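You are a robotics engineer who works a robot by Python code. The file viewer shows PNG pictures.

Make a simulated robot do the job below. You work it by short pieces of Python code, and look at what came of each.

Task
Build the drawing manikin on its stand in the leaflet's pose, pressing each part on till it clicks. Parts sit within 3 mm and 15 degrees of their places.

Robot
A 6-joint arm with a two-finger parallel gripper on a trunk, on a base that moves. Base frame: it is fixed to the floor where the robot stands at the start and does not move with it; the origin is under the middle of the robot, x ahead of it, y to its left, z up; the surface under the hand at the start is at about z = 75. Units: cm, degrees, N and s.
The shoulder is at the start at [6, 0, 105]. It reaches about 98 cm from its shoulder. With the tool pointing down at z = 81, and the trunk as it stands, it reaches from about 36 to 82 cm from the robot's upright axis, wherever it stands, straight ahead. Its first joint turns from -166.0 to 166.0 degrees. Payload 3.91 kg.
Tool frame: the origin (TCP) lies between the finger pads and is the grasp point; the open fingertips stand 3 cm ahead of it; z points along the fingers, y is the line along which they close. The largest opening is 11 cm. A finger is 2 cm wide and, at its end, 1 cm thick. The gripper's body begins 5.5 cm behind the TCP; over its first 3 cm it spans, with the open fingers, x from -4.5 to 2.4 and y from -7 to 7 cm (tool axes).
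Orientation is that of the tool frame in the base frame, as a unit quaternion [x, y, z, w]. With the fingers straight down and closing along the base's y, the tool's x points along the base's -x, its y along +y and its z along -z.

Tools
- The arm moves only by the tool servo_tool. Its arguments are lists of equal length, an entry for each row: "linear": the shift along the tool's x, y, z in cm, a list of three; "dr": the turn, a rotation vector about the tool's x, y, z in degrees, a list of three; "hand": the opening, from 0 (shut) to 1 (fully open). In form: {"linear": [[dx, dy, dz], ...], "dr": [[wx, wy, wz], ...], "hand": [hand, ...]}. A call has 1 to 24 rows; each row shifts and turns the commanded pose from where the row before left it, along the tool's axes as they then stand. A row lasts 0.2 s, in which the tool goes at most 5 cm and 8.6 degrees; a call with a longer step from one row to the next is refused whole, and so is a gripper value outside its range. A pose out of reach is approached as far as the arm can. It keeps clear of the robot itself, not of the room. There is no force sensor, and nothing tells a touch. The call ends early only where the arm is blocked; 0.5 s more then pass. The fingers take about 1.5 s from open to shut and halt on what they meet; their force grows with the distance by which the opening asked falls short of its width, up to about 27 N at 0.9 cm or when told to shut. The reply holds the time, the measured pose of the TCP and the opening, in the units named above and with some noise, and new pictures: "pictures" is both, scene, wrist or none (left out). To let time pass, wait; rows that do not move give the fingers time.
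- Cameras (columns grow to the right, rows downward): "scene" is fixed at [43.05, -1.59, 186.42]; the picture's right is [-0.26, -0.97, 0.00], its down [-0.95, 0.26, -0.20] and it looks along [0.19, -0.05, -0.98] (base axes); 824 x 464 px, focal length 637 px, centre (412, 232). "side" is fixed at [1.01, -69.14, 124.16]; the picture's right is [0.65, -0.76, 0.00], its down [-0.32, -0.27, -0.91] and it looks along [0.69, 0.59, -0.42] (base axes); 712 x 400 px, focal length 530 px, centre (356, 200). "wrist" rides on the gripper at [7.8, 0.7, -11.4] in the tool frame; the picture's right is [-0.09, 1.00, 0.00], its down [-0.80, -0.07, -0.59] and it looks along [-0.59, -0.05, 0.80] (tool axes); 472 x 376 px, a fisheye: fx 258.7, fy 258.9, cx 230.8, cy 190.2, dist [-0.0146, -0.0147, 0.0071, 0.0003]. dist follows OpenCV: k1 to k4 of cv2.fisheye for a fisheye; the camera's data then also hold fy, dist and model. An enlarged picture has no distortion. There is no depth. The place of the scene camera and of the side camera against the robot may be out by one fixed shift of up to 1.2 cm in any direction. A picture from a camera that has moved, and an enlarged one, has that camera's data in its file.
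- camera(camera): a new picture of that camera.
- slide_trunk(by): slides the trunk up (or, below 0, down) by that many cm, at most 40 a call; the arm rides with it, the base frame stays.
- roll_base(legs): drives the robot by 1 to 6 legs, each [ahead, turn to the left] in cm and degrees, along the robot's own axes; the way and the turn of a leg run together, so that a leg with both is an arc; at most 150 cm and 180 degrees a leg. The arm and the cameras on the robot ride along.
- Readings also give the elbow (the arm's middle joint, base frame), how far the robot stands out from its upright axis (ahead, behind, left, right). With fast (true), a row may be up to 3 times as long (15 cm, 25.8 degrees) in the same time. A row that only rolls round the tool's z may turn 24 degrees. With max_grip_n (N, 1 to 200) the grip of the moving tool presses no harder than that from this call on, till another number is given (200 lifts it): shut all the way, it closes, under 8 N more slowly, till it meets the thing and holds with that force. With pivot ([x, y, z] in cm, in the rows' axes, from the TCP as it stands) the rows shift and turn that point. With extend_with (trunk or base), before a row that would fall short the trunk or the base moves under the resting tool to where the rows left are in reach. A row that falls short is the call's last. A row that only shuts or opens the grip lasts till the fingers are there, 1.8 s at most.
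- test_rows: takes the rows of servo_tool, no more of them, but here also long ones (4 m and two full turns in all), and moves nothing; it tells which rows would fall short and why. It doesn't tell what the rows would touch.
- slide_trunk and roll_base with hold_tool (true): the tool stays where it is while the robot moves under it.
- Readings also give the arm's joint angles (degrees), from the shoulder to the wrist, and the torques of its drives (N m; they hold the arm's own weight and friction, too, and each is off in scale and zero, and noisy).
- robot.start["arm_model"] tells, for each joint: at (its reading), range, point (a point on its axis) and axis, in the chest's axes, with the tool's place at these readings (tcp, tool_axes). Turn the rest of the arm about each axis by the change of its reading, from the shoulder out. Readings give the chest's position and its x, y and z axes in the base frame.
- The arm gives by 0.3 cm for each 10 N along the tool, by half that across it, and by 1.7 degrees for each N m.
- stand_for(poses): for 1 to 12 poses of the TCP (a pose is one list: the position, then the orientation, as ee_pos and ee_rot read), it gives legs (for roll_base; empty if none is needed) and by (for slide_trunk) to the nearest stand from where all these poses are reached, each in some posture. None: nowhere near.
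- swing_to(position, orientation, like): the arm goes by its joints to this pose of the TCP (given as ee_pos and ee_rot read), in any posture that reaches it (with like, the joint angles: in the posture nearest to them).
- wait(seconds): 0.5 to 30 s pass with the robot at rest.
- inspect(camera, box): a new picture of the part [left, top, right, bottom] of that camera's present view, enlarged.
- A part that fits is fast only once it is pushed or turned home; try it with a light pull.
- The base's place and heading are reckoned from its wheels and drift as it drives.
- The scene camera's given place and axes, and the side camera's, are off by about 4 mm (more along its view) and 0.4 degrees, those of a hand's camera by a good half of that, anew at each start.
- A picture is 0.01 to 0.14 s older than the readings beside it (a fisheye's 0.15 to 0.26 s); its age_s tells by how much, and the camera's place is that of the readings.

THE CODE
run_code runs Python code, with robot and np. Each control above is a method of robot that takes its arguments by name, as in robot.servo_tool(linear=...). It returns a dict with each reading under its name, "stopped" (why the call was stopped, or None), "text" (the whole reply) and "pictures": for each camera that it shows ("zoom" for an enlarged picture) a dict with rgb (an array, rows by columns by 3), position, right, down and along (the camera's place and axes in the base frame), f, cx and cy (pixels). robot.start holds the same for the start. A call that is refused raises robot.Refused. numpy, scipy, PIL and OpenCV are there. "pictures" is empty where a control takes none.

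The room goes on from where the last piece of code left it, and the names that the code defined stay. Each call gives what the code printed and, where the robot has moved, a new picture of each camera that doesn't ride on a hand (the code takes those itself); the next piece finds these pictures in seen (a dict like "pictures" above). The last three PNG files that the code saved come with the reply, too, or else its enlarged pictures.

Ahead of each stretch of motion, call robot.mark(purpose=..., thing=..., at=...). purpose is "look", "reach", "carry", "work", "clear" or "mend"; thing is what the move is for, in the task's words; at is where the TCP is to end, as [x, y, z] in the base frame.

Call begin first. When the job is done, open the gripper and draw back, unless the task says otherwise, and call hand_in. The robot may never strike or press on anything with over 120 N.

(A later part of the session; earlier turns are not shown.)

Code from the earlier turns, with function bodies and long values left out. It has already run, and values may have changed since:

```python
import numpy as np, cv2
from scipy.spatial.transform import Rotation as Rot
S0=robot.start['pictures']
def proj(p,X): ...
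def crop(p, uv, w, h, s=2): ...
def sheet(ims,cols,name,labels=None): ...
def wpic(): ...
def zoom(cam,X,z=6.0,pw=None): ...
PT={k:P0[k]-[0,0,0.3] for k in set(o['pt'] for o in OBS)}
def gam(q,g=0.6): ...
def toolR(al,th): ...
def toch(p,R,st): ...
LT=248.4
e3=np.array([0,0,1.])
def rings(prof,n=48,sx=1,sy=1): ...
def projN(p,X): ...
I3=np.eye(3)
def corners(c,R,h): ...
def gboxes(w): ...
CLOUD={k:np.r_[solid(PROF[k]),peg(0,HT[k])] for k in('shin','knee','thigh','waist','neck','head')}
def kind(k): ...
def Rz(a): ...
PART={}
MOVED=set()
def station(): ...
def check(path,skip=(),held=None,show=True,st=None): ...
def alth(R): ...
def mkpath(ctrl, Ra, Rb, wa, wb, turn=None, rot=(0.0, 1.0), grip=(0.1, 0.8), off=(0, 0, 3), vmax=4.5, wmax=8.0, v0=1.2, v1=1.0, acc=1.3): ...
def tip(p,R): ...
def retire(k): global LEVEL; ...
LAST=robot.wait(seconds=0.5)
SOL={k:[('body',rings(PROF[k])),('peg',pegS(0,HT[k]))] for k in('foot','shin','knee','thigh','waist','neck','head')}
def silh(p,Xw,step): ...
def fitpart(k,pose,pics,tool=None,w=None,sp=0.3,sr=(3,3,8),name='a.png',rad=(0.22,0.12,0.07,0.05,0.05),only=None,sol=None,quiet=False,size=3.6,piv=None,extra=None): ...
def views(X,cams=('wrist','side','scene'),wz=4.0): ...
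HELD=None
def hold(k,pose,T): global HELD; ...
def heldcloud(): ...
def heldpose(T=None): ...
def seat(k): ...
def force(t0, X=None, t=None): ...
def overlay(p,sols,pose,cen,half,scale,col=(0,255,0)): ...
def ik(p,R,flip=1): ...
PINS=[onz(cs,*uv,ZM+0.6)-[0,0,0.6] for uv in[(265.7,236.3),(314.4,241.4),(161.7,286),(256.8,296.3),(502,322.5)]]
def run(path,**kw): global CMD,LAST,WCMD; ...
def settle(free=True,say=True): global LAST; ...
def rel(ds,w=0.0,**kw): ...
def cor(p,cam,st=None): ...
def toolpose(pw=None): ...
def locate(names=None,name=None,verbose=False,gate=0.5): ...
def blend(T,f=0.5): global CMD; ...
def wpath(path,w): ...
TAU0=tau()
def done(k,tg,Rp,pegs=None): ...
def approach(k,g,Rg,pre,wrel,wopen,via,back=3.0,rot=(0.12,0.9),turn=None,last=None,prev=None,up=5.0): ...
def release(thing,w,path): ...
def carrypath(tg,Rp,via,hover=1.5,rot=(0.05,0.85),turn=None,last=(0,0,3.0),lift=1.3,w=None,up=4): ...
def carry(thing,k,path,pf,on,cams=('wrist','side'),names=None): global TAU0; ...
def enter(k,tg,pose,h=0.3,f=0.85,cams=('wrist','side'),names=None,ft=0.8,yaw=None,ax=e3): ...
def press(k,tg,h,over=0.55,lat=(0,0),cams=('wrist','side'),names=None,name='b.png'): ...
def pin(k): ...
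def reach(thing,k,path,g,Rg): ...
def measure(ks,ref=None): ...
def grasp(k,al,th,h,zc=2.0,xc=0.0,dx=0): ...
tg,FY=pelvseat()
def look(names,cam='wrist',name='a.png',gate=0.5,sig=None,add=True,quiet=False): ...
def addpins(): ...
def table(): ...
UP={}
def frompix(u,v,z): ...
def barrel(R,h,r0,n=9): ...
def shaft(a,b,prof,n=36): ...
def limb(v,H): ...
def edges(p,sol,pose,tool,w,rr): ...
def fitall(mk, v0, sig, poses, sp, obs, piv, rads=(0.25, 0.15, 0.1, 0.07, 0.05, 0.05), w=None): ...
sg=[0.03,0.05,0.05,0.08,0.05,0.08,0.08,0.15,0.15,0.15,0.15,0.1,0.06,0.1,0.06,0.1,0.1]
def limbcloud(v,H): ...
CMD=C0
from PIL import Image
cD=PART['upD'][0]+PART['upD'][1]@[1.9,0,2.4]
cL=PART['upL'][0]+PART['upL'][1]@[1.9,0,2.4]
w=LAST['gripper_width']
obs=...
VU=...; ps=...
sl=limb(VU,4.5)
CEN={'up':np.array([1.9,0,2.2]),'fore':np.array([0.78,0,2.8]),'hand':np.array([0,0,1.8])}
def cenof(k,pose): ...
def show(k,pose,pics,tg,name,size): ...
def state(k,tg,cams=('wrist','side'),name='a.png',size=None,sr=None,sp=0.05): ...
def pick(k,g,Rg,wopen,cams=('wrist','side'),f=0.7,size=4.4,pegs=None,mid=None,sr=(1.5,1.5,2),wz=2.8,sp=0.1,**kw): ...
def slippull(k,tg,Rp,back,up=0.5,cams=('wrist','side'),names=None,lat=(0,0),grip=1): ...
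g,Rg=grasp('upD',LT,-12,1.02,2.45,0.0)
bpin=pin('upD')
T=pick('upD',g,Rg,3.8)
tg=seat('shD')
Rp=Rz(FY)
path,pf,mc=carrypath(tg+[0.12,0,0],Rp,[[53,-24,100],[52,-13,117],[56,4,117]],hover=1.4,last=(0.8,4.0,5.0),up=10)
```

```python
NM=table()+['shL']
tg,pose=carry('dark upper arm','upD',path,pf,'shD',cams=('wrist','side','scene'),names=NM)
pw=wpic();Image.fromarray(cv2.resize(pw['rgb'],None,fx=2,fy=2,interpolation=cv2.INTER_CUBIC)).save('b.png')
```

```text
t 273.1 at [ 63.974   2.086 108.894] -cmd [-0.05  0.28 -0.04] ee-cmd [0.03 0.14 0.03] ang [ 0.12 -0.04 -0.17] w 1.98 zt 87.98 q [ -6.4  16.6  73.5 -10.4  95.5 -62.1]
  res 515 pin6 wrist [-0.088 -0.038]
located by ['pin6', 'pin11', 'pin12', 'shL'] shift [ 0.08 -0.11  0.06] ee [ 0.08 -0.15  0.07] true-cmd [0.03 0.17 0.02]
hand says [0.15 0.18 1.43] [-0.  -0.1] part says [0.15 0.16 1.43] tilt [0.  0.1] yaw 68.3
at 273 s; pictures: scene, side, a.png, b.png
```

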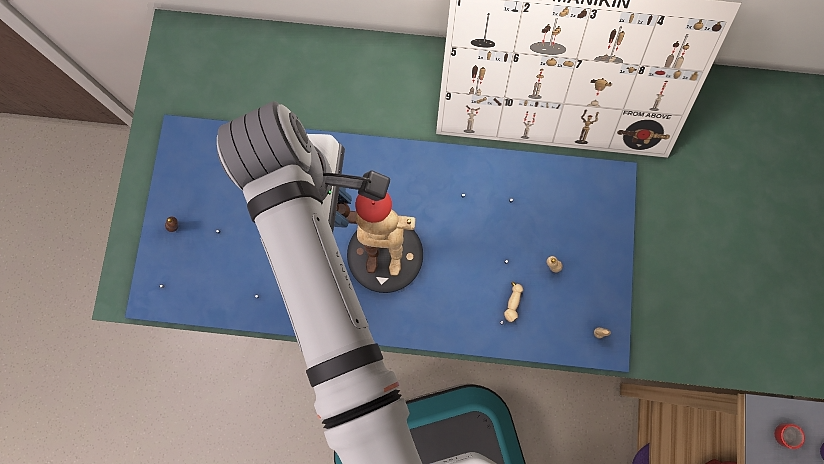

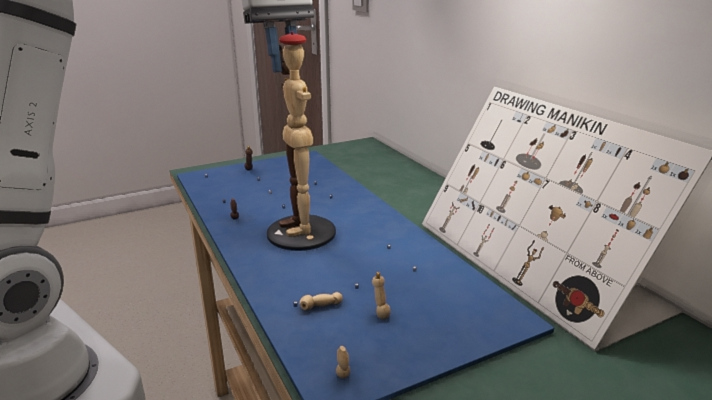

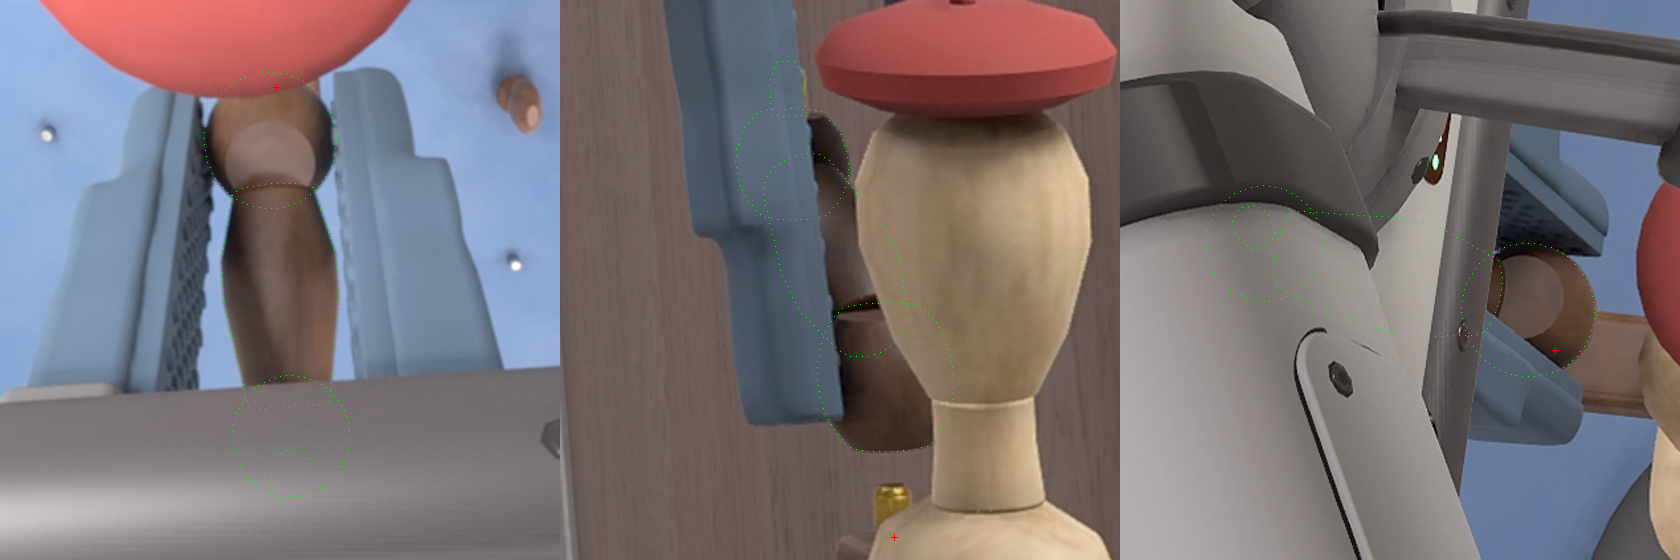

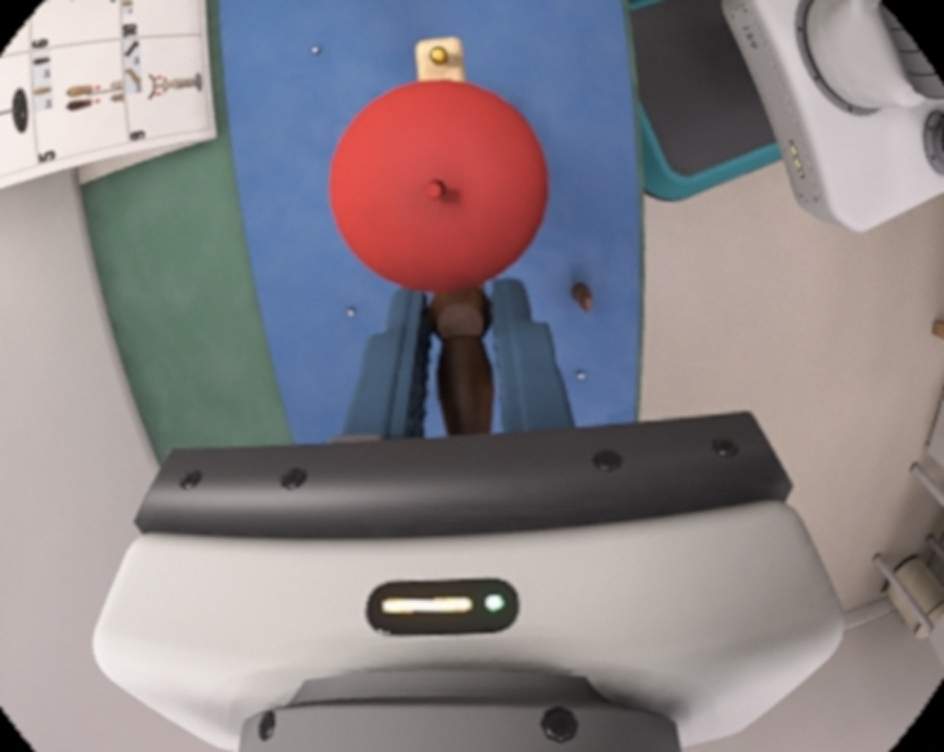

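```python
blend(toolpose(),0.6);C3=('wrist','side','scene')
pose=enter('upD',tg,pose,cams=C3,names=NM,yaw=FY,f=0.95);F=force(TAU0);h=pose[0][2]-tg[2]
if h<0.55 and F[2]<4.5 and np.hypot(*(pose[0]-tg)[:2])<0.16:
    robot.mark(purpose='work',thing='dark upper arm',at=pf.round(2).tolist())
    pose,F=press('upD',tg,h,0.38,(0,0),C3,table())
```

```text
in hand [-0.062  0.039  3.527]
t 274.6 at [ 63.721   1.742 107.756] -cmd [-0.18 -0.01 -0.06] ee-cmd [-0.02  0.01 -0.07] ang [ 0.05 -0.09  0.26] w 1.98 zt 87.98 q [ -6.1  16.1  76.  -10.4  93.5 -62.4]
  res 515 pin6 wrist [-0.08  -0.018]
  res 520 pin6 wrist [-0.047 -0.081]
located by ['pin3', 'pin6', 'pin11', 'pin12', 'shL'] shift [ 0.16  0.03 -0.02] ee [ 0.16  0.02 -0.01] true-cmd [-0.02  0.03 -0.09]
F [-0.   2.5  0.4]
hand says [-0.02 -0.04  0.2 ] [-0.1  0. ] part says [-0.02 -0.03  0.24] tilt [-0.2 -0.5] yaw 68.7
t 275.7 at [ 63.842   1.877 107.448] -cmd [-0.06  0.13  0.24] ee-cmd [-0.03  0.    0.37] ang [ 0.08 -0.1   0.26] w 1.98 zt 87.99 q [ -6.2  16.1  76.4 -10.3  93.  -62.3]
  res 520 pin6 wrist [-0.043 -0.08 ]
located by ['pin3', 'pin6', 'pin11', 'pin12'] shift [ 0.01 -0.06  0.09] ee [ 0.03 -0.13  0.12] true-cmd [-0.05  0.07  0.33]
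pressed F [0.3 3.4 5.3]
hand says [-0.05  0.01  0.01] [-0.1 -0. ] part says [-0.04  0.03  0.04] tilt [-0.2 -0.9] yaw 68.3
at 276 s; pictures: scene, side, a.png, b.png
```

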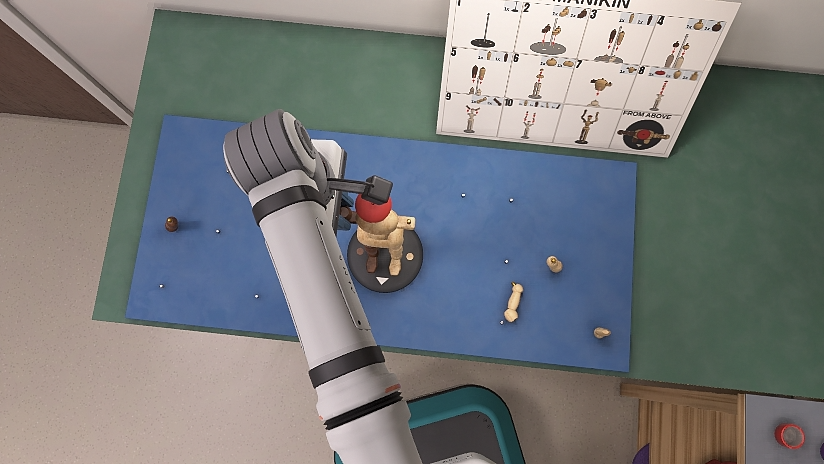

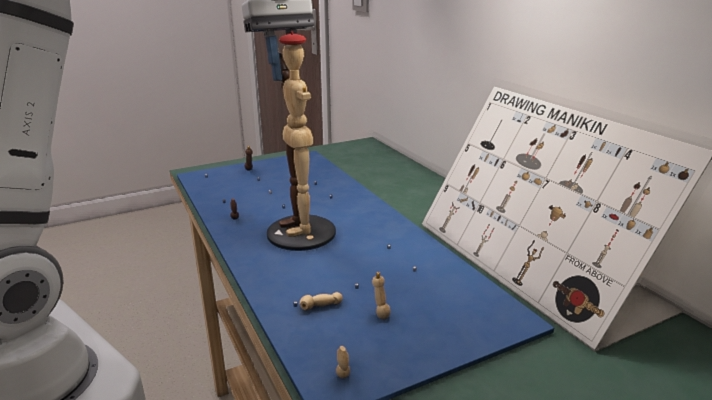

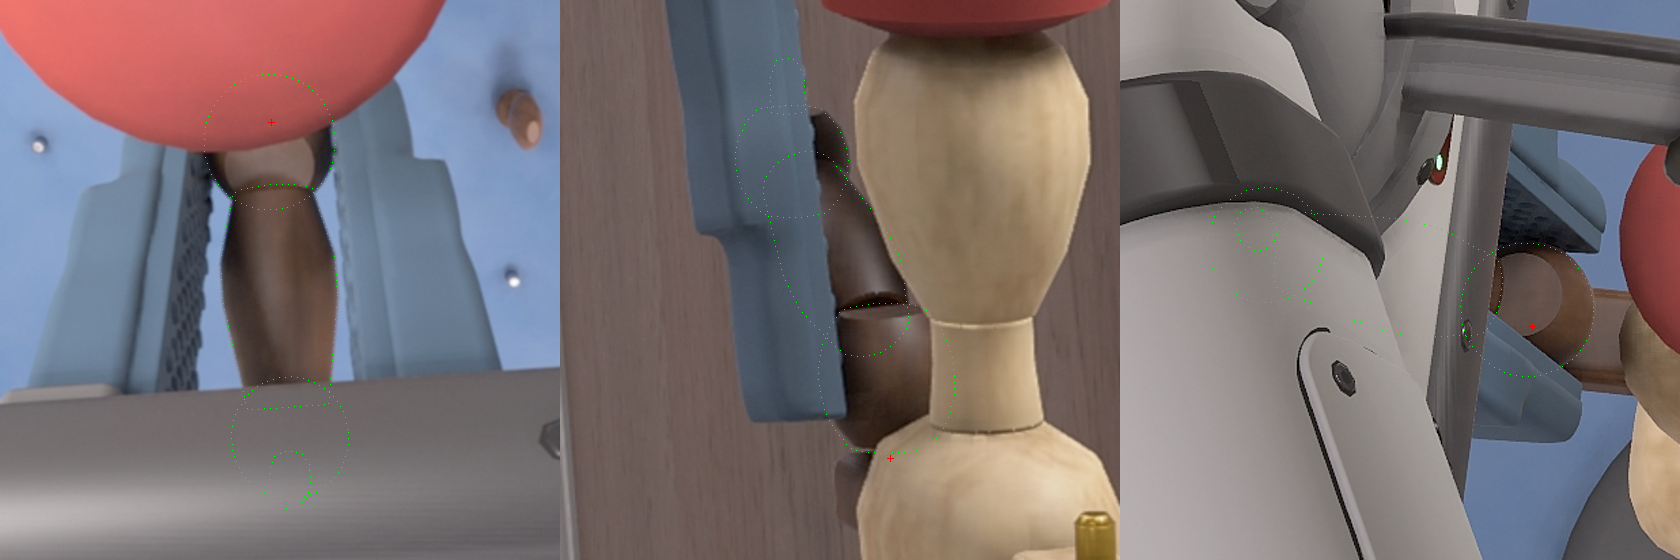

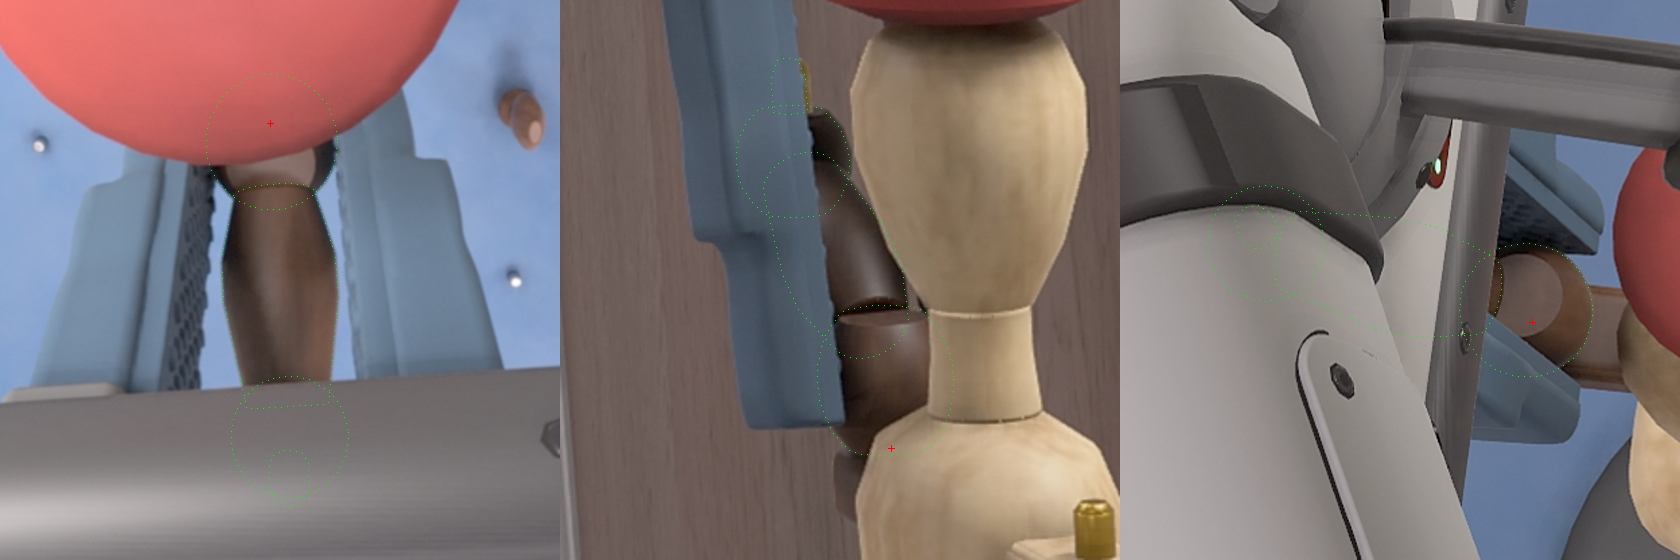

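```python
pose=slippull('upD',tg,Rz(FY),0.3,0.36,C3,table(),lat=(0,0.04))
```

```text
t 278.3 at [ 63.881   1.886 107.767] -cmd [-0.02  0.1  -0.1 ] ee-cmd [ 0.08 -0.07 -0.15] ang [0.07 0.13 0.29] w 2.08 zt 87.98 q [ -6.2  16.3  75.8 -10.3  93.7 -62.4]
  res 520 pin6 wrist [-0.04  -0.076]
located by ['pin6', 'pin11', 'pin12'] shift [ 0.04 -0.13  0.01] ee [ 0.1  -0.17 -0.06] true-cmd [ 0.02 -0.03 -0.08]
pull F [-0.8  0.1 -1.5] hand says [ 0.01 -0.05  0.25]
part says [ 0.01 -0.04  0.07] tilt [-0.2 -1.1] yaw 67.9
at 278 s; pictures: scene, side, a.png
```

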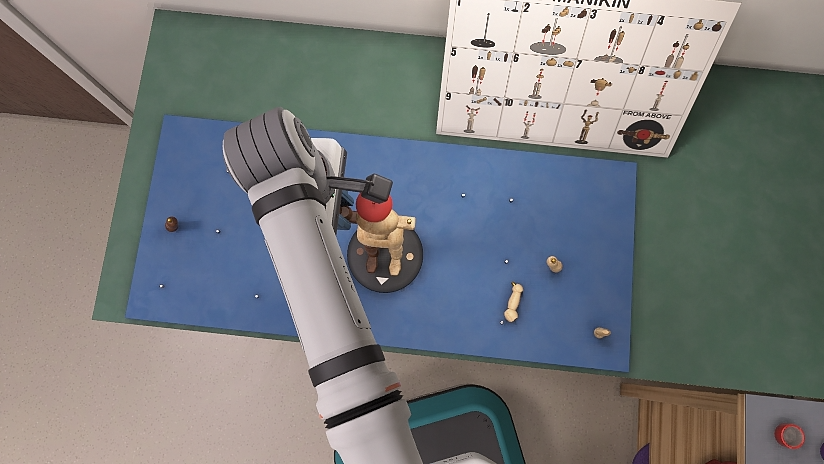

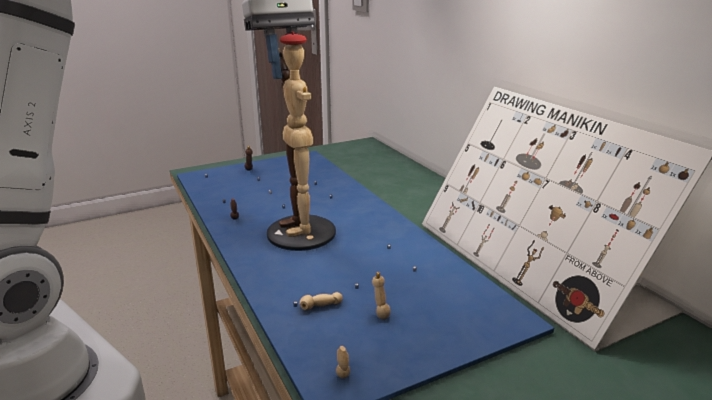

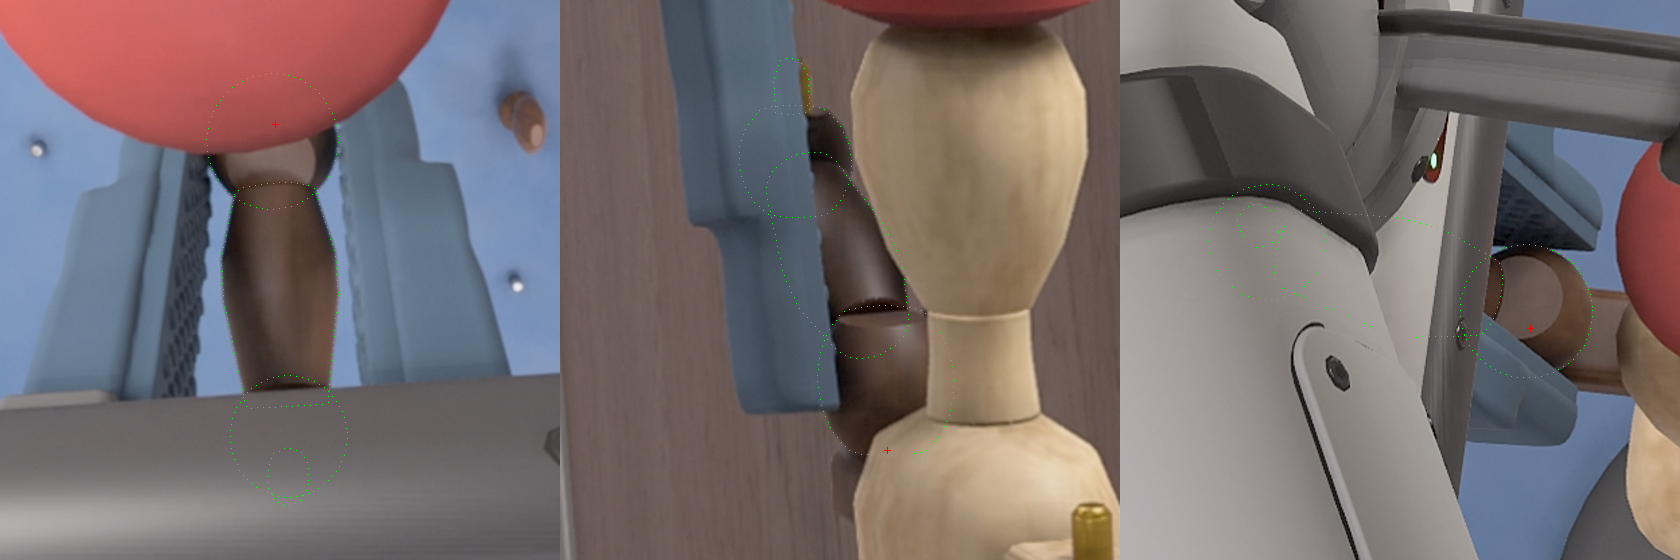

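```python
done('upD',tg+[0,0,0.03],Rz(FY),pegs={'upD':(3.8,4.5)})
retire('shD');del PT['shD']
print(robot.start['arm_model'])
```

```text
{'at': [22.12, 2.12, 0.0, 124.16, 0.0, 53.72, -22.12], 'range': [[-164.0, 164.0], [-84.0, 118.0], [0.0, 0.0], [2.0, 147.0], [-164.0, 164.0], [-115.0, 115.0], [-172.0, 172.0]], 'point': [[5.99, 0.0, -15.98], [5.99, 0.0, 0.02], [6.4, -0.17, 12.01], [10.86, -1.98, 39.85], [21.78, -6.42, 35.89], [40.57, -14.05, 21.01], [40.57, -14.05, 14.01]], 'axis': [[0.0001, 0.0, -1.0], [0.3765, 0.9264, 0.0], [0.0, 0.0, 0.0], [0.3765, 0.9264, 0.0], [0.7469, -0.3035, -0.5916], [0.3765, 0.9264, 0.0], [0.0001, -0.0001, -1.0]], 'slides': [False, False, False, False, False, False, False], 'tcp': [40.57, -14.05, 0.51], 'tool_axes': [[-1.0, -0.0001, -0.0001], [-0.0001, 1.0, -0.0001], [0.0001, -0.0001, -1.0]]}
at 278 s; pictures: none, as the robot has not moved
```

```python
gboxes0=gboxes
def gboxes(w):
    B=gboxes0(w)
    B[4]=('body',np.array([0,0,-7.0]),I3,np.array([2.45,max(5.8,w/2+1.6),1.5]));B[5]=('body2',np.array([0,0,-9.7]),I3,np.array([2.8,5.8,1.2]))
    B.append(('box',np.array([-3.4,0,-9.0]),I3,np.array([1.1,2.0,3.5])));return B
A_=np.array([VU[7],0,VU[8]]);B_=np.array([VU[9],0,VU[10]]);dS=(B_-A_)/np.linalg.norm(B_-A_)
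def graspL(psi,t=0.43,zc=2.6,xc=-0.15,rho=0):
    b,Rp=PART['upL'];S=b+Rp@(A_+t*(B_-A_));d=Rp@dS;R=toolR(np.degrees(np.arctan2(-d[1],-d[0])),-psi)
    R=Rot.from_rotvec(np.radians(-rho)*d).as_matrix()@R
    return S+(3-zc)*R[:,2]-xc*R[:,0],R,S
tgL=seat('shL');RL=Rz(FY+180)
for psi in(15,20,25,30,35):
    g,Rg,S=graspL(psi);p=g-3*Rg[:,2];print('=== psi',psi,'S',S.round(2));check([(p,Rg,3.0),(p,Rg,1.7)],skip=['upL'])
    M=RL@PART['upL'][1].T;pp=tgL+M@(p-PART['upL'][0]);Rq=M@Rg;z=-Rq[:,2]
    print('  tool from az %.0f el %.0f'%(np.degrees(np.arctan2(z[1],z[0]))%360,np.degrees(np.arcsin(z[2]))),'wrist',(pp-20.5*Rq[:,2]).round(1))
    for zt in(72,80,88,96,105,115): 
        q=ik(*toch(pp,Rq,(8,0,0,zt)));print('    zt',zt,None if q is None else q.round())
    check([(pp,Rq,1.7),(pp,Rq,3.0)],skip=['upL'])
```

```text
=== psi 15 S [ 48.14 -21.6   76.89]
clear: {'tip': (0.35, 'mat', 0), 'finger': (2.66, 'mat', 0), 'body': (3.77, 'foreL', 0), 'body2': (4.91, 'foreL', 0), 'box': (2.13, 'foreL', 0)} rows 1
  q min [ 33  22 115   1  58   3] max [ 33  22 115   1  58   3] end [ 33  22 115   1  58   3] max step [0 0 0 0 0 0]
  tool from az 175 el -2 wrist [ 36.8  -6.3 105.8]
    zt 72 [ 16. -25. 127. 141.  18. -85.]
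    zt 80 [  16.  -22.  138.  157.   30. -103.]
    zt 88 [  16.  -14.  146.  164.   45. -111.]
    zt 96 [  16.   -2.  153.  168.   63. -117.]
    zt 105 [  16.   17.  156.  169.   85. -122.]
    zt 115 [  16.   41.  153.  169.  106. -126.]
clear: {'tip': (0.9, 'chest', 0), 'finger': (1.78, 'chest', 0)} rows 1
  q min [  16  -15  146  164   45 -111] max [  16  -15  146  164   45 -111] end [  16  -15  146  164   45 -111] max step [0 0 0 0 0 0]
=== psi 20 S [ 48.14 -21.6   76.89]
clear: {'tip': (0.29, 'mat', 0), 'finger': (2.53, 'mat', 0), 'body': (3.04, 'foreL', 1), 'body2': (4.09, 'foreL', 0), 'box': (1.53, 'foreL', 1)} rows 1
  q min [ 33  24 112   1  63   2] max [ 33  24 112   1  63   2] end [ 33  24 112   1  63   2] max step [0 0 0 0 0 0]
  tool from az 180 el 1 wrist [ 36.8  -8.  106.9]
    zt 72 [ 19. -24. 125. 116.  21. -61.]
    zt 80 [ 19. -22. 136. 139.  30. -86.]
    zt 88 [  19.  -15.  145.  151.   42. -101.]
    zt 96 [  19.   -4.  151.  158.   59. -111.]
    zt 105 [  19.   15.  155.  161.   80. -120.]
    zt 115 [  19.   39.  153.  161.  100. -127.]
clear: {'tip': (0.9, 'chest', 0), 'finger': (1.97, 'chest', 0)} rows 1
  q min [  19  -15  145  151   42 -101] max [  19  -15  145  151   42 -101] end [  19  -15  145  151   42 -101] max step [0 0 0 0 0 0]
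=== psi 25 S [ 48.14 -21.6   76.89]
clear: {'tip': (0.24, 'mat', 0), 'finger': (2.39, 'mat', 0), 'body': (2.33, 'foreL', 0), 'body2': (3.29, 'foreL', 0), 'box': (1.01, 'foreL', 0)} rows 1
  q min [ 33  27 109   1  69   2] max [ 33  27 109   1  69   2] end [ 33  27 109   1  69   2] max step [0 0 0 0 0 0]
  tool from az 184 el 4 wrist [ 36.8  -9.7 108. ]
    zt 72 [ 23. -23. 123. 100.  27. -46.]
    zt 80 [ 23. -21. 134. 122.  32. -71.]
    zt 88 [ 23. -15. 143. 137.  42. -91.]
    zt 96 [  23.   -5.  150.  147.   56. -105.]
    zt 105 [  23.   13.  154.  152.   74. -117.]
    zt 115 [  23.   36.  153.  153.   94. -127.]
clear: {'tip': (0.89, 'chest', 0), 'finger': (2.16, 'chest', 0)} rows 1
  q min [ 23 -15 143 137  42 -90] max [ 23 -15 143 137  42 -90] end [ 23 -15 143 137  42 -90] max step [0 0 0 0 0 0]
=== psi 30 S [ 48.14 -21.6   76.89]
clear: {'tip': (0.19, 'mat', 0), 'finger': (2.24, 'mat', 0), 'body': (1.57, 'foreL', 0), 'body2': (2.57, 'foreL', 1), 'box': (0.54, 'foreL', 1)} rows 1
  q min [ 33  30 106   2  74   2] max [ 33  30 106   2  74   2] end [ 33  30 106   2  74   2] max step [0 0 0 0 0 0]
  tool from az 188 el 6 wrist [ 37.1 -11.4 109.1]
    zt 72 [ 26. -22. 120.  90.  34. -37.]
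    zt 80 [ 26. -20. 131. 109.  36. -60.]
    zt 88 [ 26. -15. 140. 125.  43. -80.]
    zt 96 [ 26.  -5. 148. 136.  54. -98.]
    zt 105 [  26.   11.  152.  143.   70. -113.]
    zt 115 [  26.   34.  152.  146.   88. -125.]
clear: {'tip': (0.91, 'chest', 0), 'finger': (2.34, 'chest', 0)} rows 1
  q min [ 26 -15 140 125  43 -80] max [ 26 -15 140 125  43 -80] end [ 26 -15 140 125  43 -80] max step [0 0 0 0 0 0]
=== psi 35 S [ 48.14 -21.6   76.89]
clear: {'tip': (0.15, 'mat', 0), 'finger': (2.08, 'mat', 0), 'body': (0.79, 'foreL', 0), 'body2': (1.91, 'foreL', 1), 'box': (0.37, 'foreL', 0), 'wrist': (4.79, 'foreL', 1)} rows 1
  q min [ 33  33 103   2  80   2] max [ 33  33 103   2  80   2] end [ 33  33 103   2  80   2] max step [0 0 0 0 0 0]
  tool from az 192 el 9 wrist [ 37.5 -13.1 110.2]
    zt 72 [ 29. -20. 117.  84.  41. -32.]
    zt 80 [ 29. -19. 128.  99.  41. -52.]
    zt 88 [ 29. -14. 138. 114.  45. -72.]
    zt 96 [ 29.  -5. 145. 126.  53. -90.]
    zt 105 [  29.   10.  150.  135.   66. -108.]
    zt 115 [  29.   31.  150.  139.   82. -123.]
clear: {'tip': (0.94, 'chest', 0), 'finger': (2.52, 'chest', 0)} rows 1
  q min [ 29 -14 138 114  45 -72] max [ 29 -14 138 114  45 -72] end [ 29 -14 138 114  45 -72] max step [0 0 0 0 0 0]
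at 278 s; pictures: none, as the robot has not moved
```

```python
st0=robot.start;p0=np.array(st0['ee_pos']);R0=Rot.from_quat(st0['ee_rot']).as_matrix();print(p0,R0.round(2))
def boxov(p,T,w,cen,half=11,scale=800,tags=('box','body','body2')):
    s=p['f']/((cen-p['position'])@p['along']);W=int(2*half*s);q=crop(p,proj(p,cen),W,W,scale/W);im=gam(q,0.6)['rgb'].copy()
    for n,c,Rb,h in gboxes(w):
        if n not in tags: continue
        C=corners(c,Rb,h);uv=projN(q,C@T[1].T+T[0]);L=(C-c)@Rb
        for i in range(8):
            for j in range(i):
                if (np.abs(L[i]-L[j])>1e-6).sum()==1: cv2.line(im,tuple(uv[i].astype(int).tolist()),tuple(uv[j].astype(int).tolist()),(0,255,0) if n=='box' else (255,120,0),1)
    return im
cen=p0-8*R0[:,2]
sheet([boxov(cor(S0[c],c),(p0,R0),11,cen) for c in('scene','side')],2,'a.png')
```

```text
[ 40.59 -14.09 105.51] [[-1.  0.  0.]
 [ 0.  1.  0.]
 [ 0.  0. -1.]]
at 278 s; pictures: a.png
```

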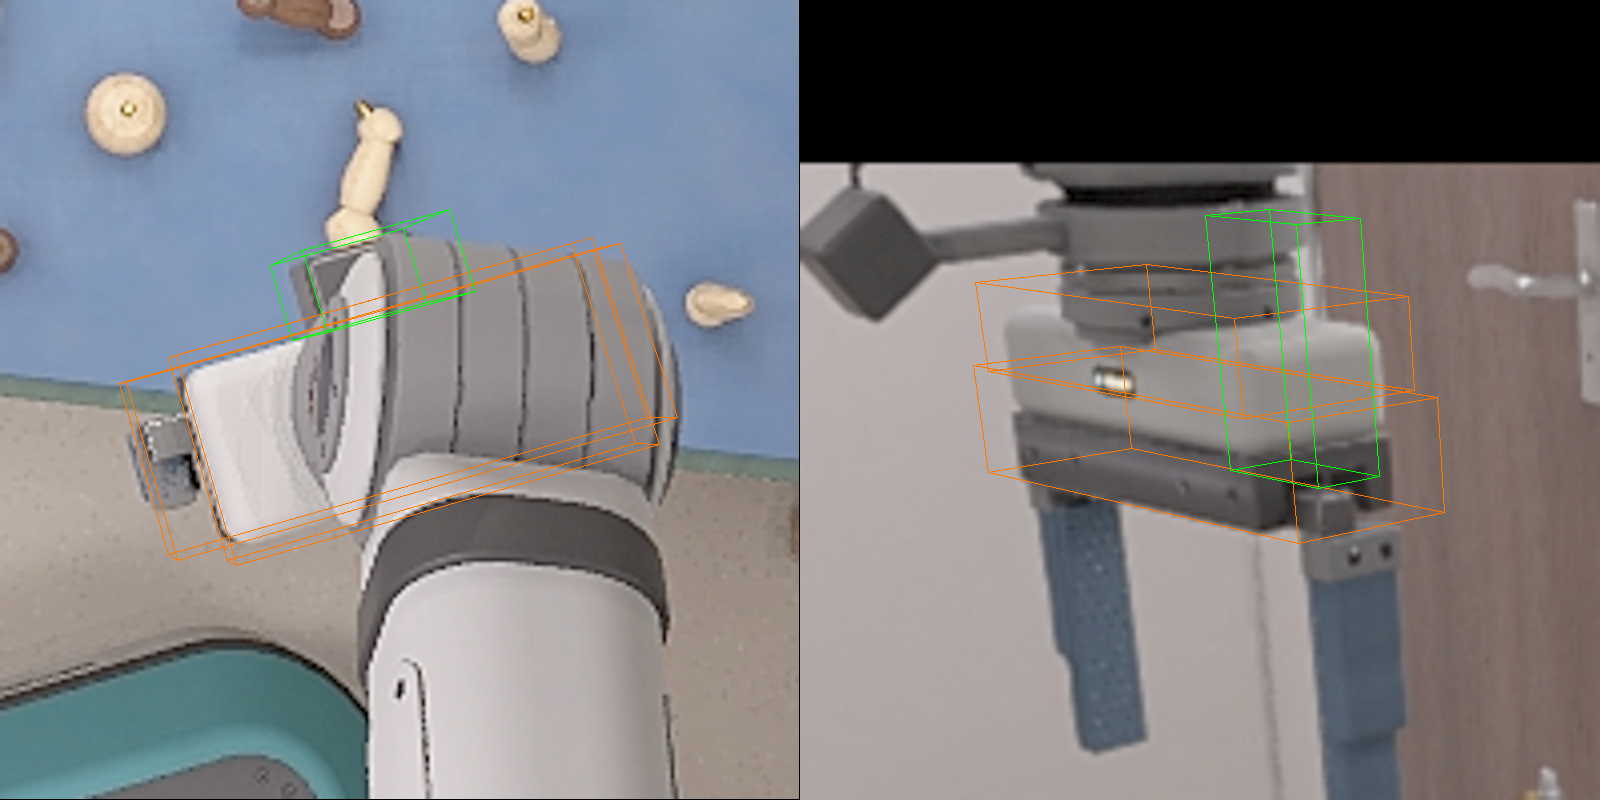

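```python
def gboxes(w):
    B=gboxes0(w)
    B[4]=('body',np.array([0,0,-7.0]),I3,np.array([2.45,max(5.5,w/2+1.6),1.5]));B[5]=('body2',np.array([0,0,-9.7]),I3,np.array([2.7,5.6,1.2]))
    B.append(('box',np.array([-3.4,0,-9.0]),I3,np.array([1.1,1.6,3.5])));return B
g,Rg,S=graspL(25);pre=g-4.0*Rg[:,2]+0.6*e3
t0=tip(*CMD);print(t0,g,pre,alth(Rg))
path=approach('upL',g,Rg,pre,3.4,3.3,[t0+[-3,0,13],[53,-9,116],[49,-21,100]],back=7.0,prev='upD',last=np.array([0.3,0.3,7]),rot=(0.2,0.85))
print(np.array([tip(a,b) for a,b,c in path]).round(1))
# the carry, on paper
b0,R0=PART['upL'];hb=Rg.T@(b0-(g-3*Rg[:,2]));hR=Rg.T@R0;Rq=RL@hR.T;pq=tgL+1.4*e3-Rq@hb;t1=tip(pq,Rq);cl=CLOUD['up']@hR.T+hb
cp=mkpath([g,g+4*e3,[47,-21,95],[52,-15,110],t1+[-2,-1,3],t1],Rg,Rq,1.7,1.7,rot=(0.1,0.85))
check(cp[1:],skip=['upL'],held=cl);print(np.array([np.r_[tip(a,b),ik(*toch(a,b,station()))] for a,b,c in cp]).round().astype(int))
```

```text
[ 63.668   1.22  104.927] [ 47.895 -21.421  76.591] [ 49.26  -22.418  80.817] (np.float64(143.84793446798747), np.float64(-25.000000000000004))
clear: {'tip': (0.99, 'chest', 0), 'finger': (2.42, 'beret', 2), 'body': (2.22, 'beret', 0), 'body2': (4.85, 'beret', 0), 'box': (4.41, 'foreL', 21)} rows 21
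  q min [ -7   7  60 -12  76 -67] max [ 33  25 104   2 110   3] end [ 33  25 104   1  76   2] max step [4 4 6 2 6 6]
  from upD {'tip': 0.62, 'finger': 0.89}
clear: {'tip': (0.24, 'mat', 3), 'finger': (1.41, 'upL', 3), 'body': (2.33, 'foreL', 3), 'body2': (3.35, 'foreL', 3), 'box': (1.28, 'foreL', 3)} rows 3
  q min [ 33  25 104   1  69   2] max [ 33  27 109   1  76   2] end [ 33  27 109   1  69   2] max step [0 1 2 0 3 0]
[[ 63.7   1.2 104.9]
 [ 63.8   1.6 106.9]
 [ 63.6   1.9 109.9]
 [ 62.4   1.5 114. ]
 [ 59.6  -0.8 116.4]
 [ 57.1  -3.8 116.5]
 [ 55.6  -5.9 115.8]
 [ 54.4  -7.9 114.7]
 [ 53.4  -9.8 113.3]
 [ 52.5 -11.5 111.6]
 [ 51.8 -13.1 109.8]
 [ 51.2 -14.7 107.8]
 [ 50.7 -16.2 105.7]
 [ 50.3 -17.4 103.6]
 [ 50.  -18.6 101.2]
 [ 49.7 -19.5  99. ]
 [ 49.6 -20.3  96.5]
 [ 49.5 -21.1  93.4]
 [ 49.4 -21.8  89.1]
 [ 49.4 -22.2  85.1]
 [ 49.3 -22.3  82.3]
 [ 49.3 -22.4  80.8]]
clear: {'tip': (1.82, 'chest', 18), 'finger': (2.72, 'chest', 18), 'body': (3.34, 'foreL', 0), 'box': (2.24, 'foreL', 0), 'held': (0.77, 'chest', 18)} rows 18
  q min [ 23 -22 107   1  39 -88] max [ 53  25 142 135  76   2] end [ 23 -16 141 135  40 -88] max step [ 9  5  3 15  7 10]
[[ 48 -21  77  33  27 109   1  69   2]
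 [ 48 -21  78  33  25 108   1  71   2]
 [ 48 -21  81  33  23 107   1  75   2]
 [ 48 -21  85  35  17 108   4  76   0]
 [ 48 -21  87  37  13 110   9  73  -3]
 [ 48 -21  89  39   8 112  14  70  -6]
 [ 48 -21  91  42   4 115  20  67 -10]
 [ 48 -20  93  44   0 117  26  65 -14]
 [ 48 -20  95  47  -4 119  32  63 -19]
 [ 49 -19  97  49  -7 122  40  62 -24]
 [ 49 -19  99  51 -11 125  48  60 -29]
 [ 49 -18 101  52 -13 127  56  59 -34]
 [ 50 -17 103  53 -16 130  65  58 -39]
 [ 51 -17 105  52 -18 134  75  56 -45]
 [ 52 -16 106  51 -20 137  85  54 -52]
 [ 53 -15 108  47 -21 140  98  53 -60]
 [ 55 -13 109  40 -22 142 113  49 -70]
 [ 57 -10 110  30 -21 141 122  42 -76]
 [ 59  -9 109  25 -18 141 131  39 -83]
 [ 60  -8 108  23 -16 141 135  40 -88]]
at 278 s; pictures: none, as the robot has not moved
```

```python
release('dark upper arm',3.4,path)
T=reach('light upper arm','upL',path,g,Rg)
print(addpins())
measure(['upD','shL'])
pD=fitpart('upD',PART['upD'],views(cenof('upD',PART['upD']),('scene','side')),T,sp=0.1,sr=(2,2,2),size=4.4,name='b.png',piv=CEN['up'])
cL=cenof('upL',PART['upL']);w=LAST['gripper_width'];pics=views(cL,C3,3.2)
v_,ps=fitall(lambda v:limb(v,4.5),VU,np.full(17,1e-4),[PART['upL']],[[.2,.2,.2,5,5,3]],[(p,0,T,w) for p in pics[:1]+pics[1:2]],[1.9,0,2.4],rads=(0.2,0.1,0.07,0.05))
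print(PART['upL'][0],PART['upL'][1][:,2])
sheet([overlay(p,limb(VU,4.5),ps[0],cL,4.4,560) for p in pics],3,'a.png')
```

```text
t 284.3 at [ 50.207 -23.337  83.637] -cmd [-0.08 -0.17  0.1 ] ee-cmd [-0.03 -0.15  0.21] ang [-0.26  0.    0.26] w 3.4 zt 87.98 q [ 33.2  25.4 103.5   1.   75.9   2.4]
  res 520 pin6 wrist [-0.04  -0.075]
located by ['pin4'] shift [-0.04 -0.02  0.06] ee [0.04 0.02 0.11] true-cmd [-0.12 -0.19  0.16]
['pin7', 'pin9', 'pin10', 'pin13', 'pin15', 'pin16']
upD views 1 from stand [ 7.8  -0.17 31.27]
shL views 12 from stand [-4.21 -0.16 26.81]
upD fit base [ 63.643   1.254 104.021] shift [ 0.024  0.039 -0.074] turn [ 3.2 -1.7 -0. ] tilt [-1.7 -3.2] yaw 68.5 sd [0.02 0.01 0.04] [0.6 1.  1. ] med|e| 0.007
med 0.012 v [3.8  1.05 2.04 0.66 0.89 1.55 0.52 0.62 1.71 3.45 3.45 0.63 0.31 0.88 0.51 0.88 0.62]
 pose 0 [ 45.19 -20.8   77.15] z [ 0.913  0.37  -0.173] yaw -67.2 sd [0.01 0.01 0.01] [1.2 0.6 0.2]
[ 45.188 -20.822  77.174] [ 0.913  0.37  -0.17 ]
at 284 s; pictures: scene, side, b.png, a.png
```

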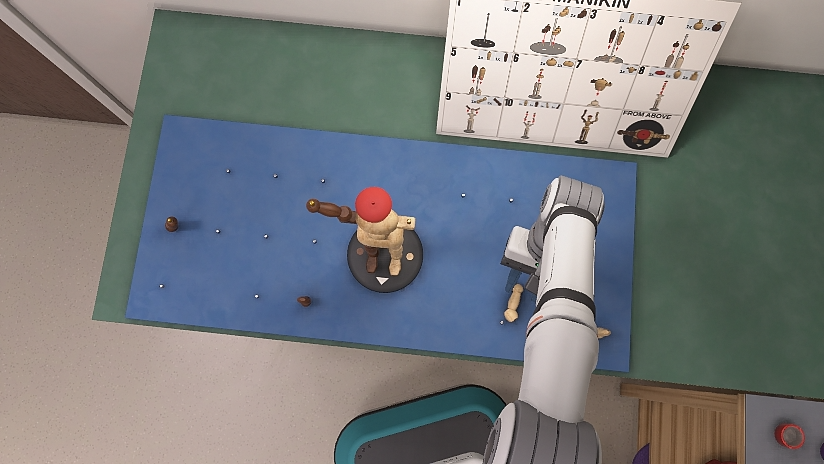

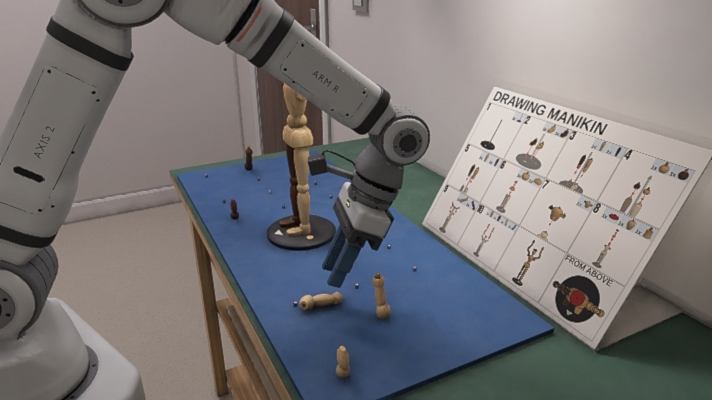

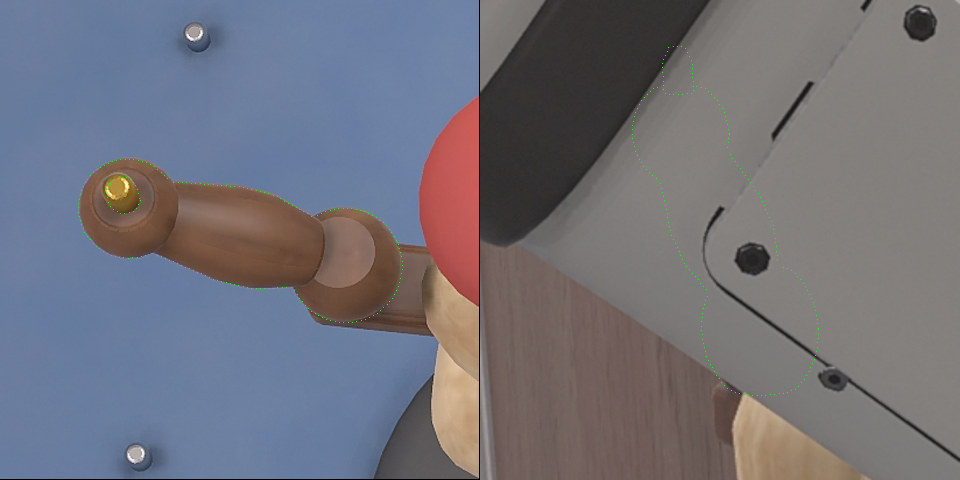

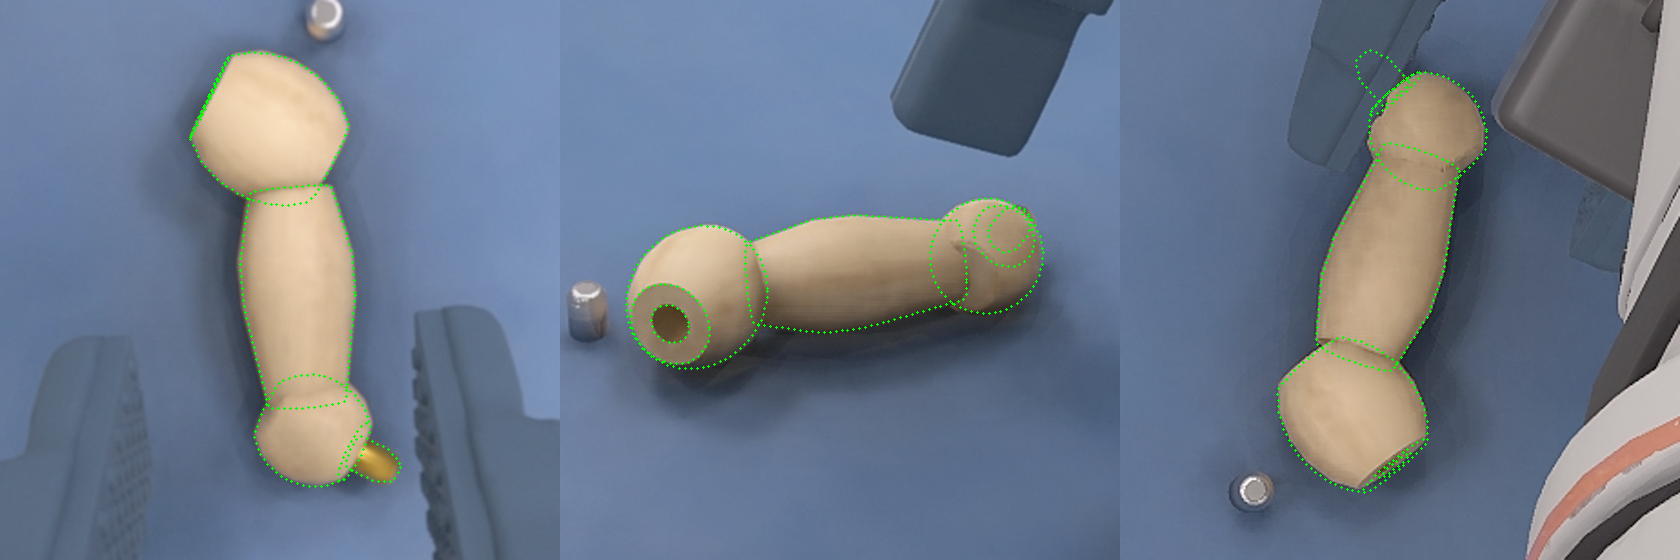

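```python
UP['upL']+=pics[:1];TL=T
oldD=(np.array([55.17,-22.495,75.88]),Rz(68.15))
pS=zoom('scene',cenof('upD',PART['upD']),6)
obs=[(p,0,None,0) for p in UP['upD']]+[(p,1,None,0) for p in UP['upL']]+[(pS,2,None,0)]
v18=np.r_[VU,4.5];sg18=np.r_[0.3,sg[1:],0.3]
mk=lambda v:limb(v[:17],v[17])+[('^btop',rings([(v[2],v[3])],48))]
V2,ps2=fitall(mk,v18,sg18,[oldD,ps[0],PART['upD']],[[.1,.1,.1,5,5,2],[.2,.2,.2,8,8,8],[.1,.1,.03,5,5,3]],obs,[0,0,1.0],rads=(0.15,0.12,0.1,0.07,0.05,0.05,0.05,0.05))
for b,R in ps2: print(b.round(2),np.degrees(R[:2,2]).round(1),(b+R@[V2[0],0,V2[17]+0.34]).round(2))
sheet([overlay(p,mk(V2),ps2[i],ps2[i][0]+ps2[i][1]@[1.9,0,2.4],3.8,480) for p,i,_,_ in obs],4,'a.png')
```

```text
med 0.009 v [3.65 1.05 2.02 0.67 0.89 1.55 0.53 0.59 1.7  3.37 3.55 0.64 0.31 0.89 0.5  0.89 0.62 4.59]
 pose 0 [ 55.16 -22.52  75.92] z [0.015 0.035 0.999] yaw 68.1 sd [0.01 0.01 0.02] [0.5 0.6 0.4]
 pose 1 [ 45.2  -20.79  77.16] z [ 0.926  0.342 -0.159] yaw -69.1 sd [0.01 0.01 0.01] [1.  0.5 0.5]
 pose 2 [ 63.62   1.24 104.09] z [-0.015 -0.023  1.   ] yaw 68.4 sd [0.02 0.02 0.03] [0.7 1.  0.8]
[ 55.16 -22.52  75.92] [0.8 2. ] [ 56.59 -18.96  80.7 ]
[ 45.2  -20.79  77.16] [53.1 19.6] [ 51.06 -22.5   76.62]
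[ 63.62   1.24 104.09] [-0.8 -1.3] [ 64.89   4.52 109.12]
at 284 s; pictures: a.png
```

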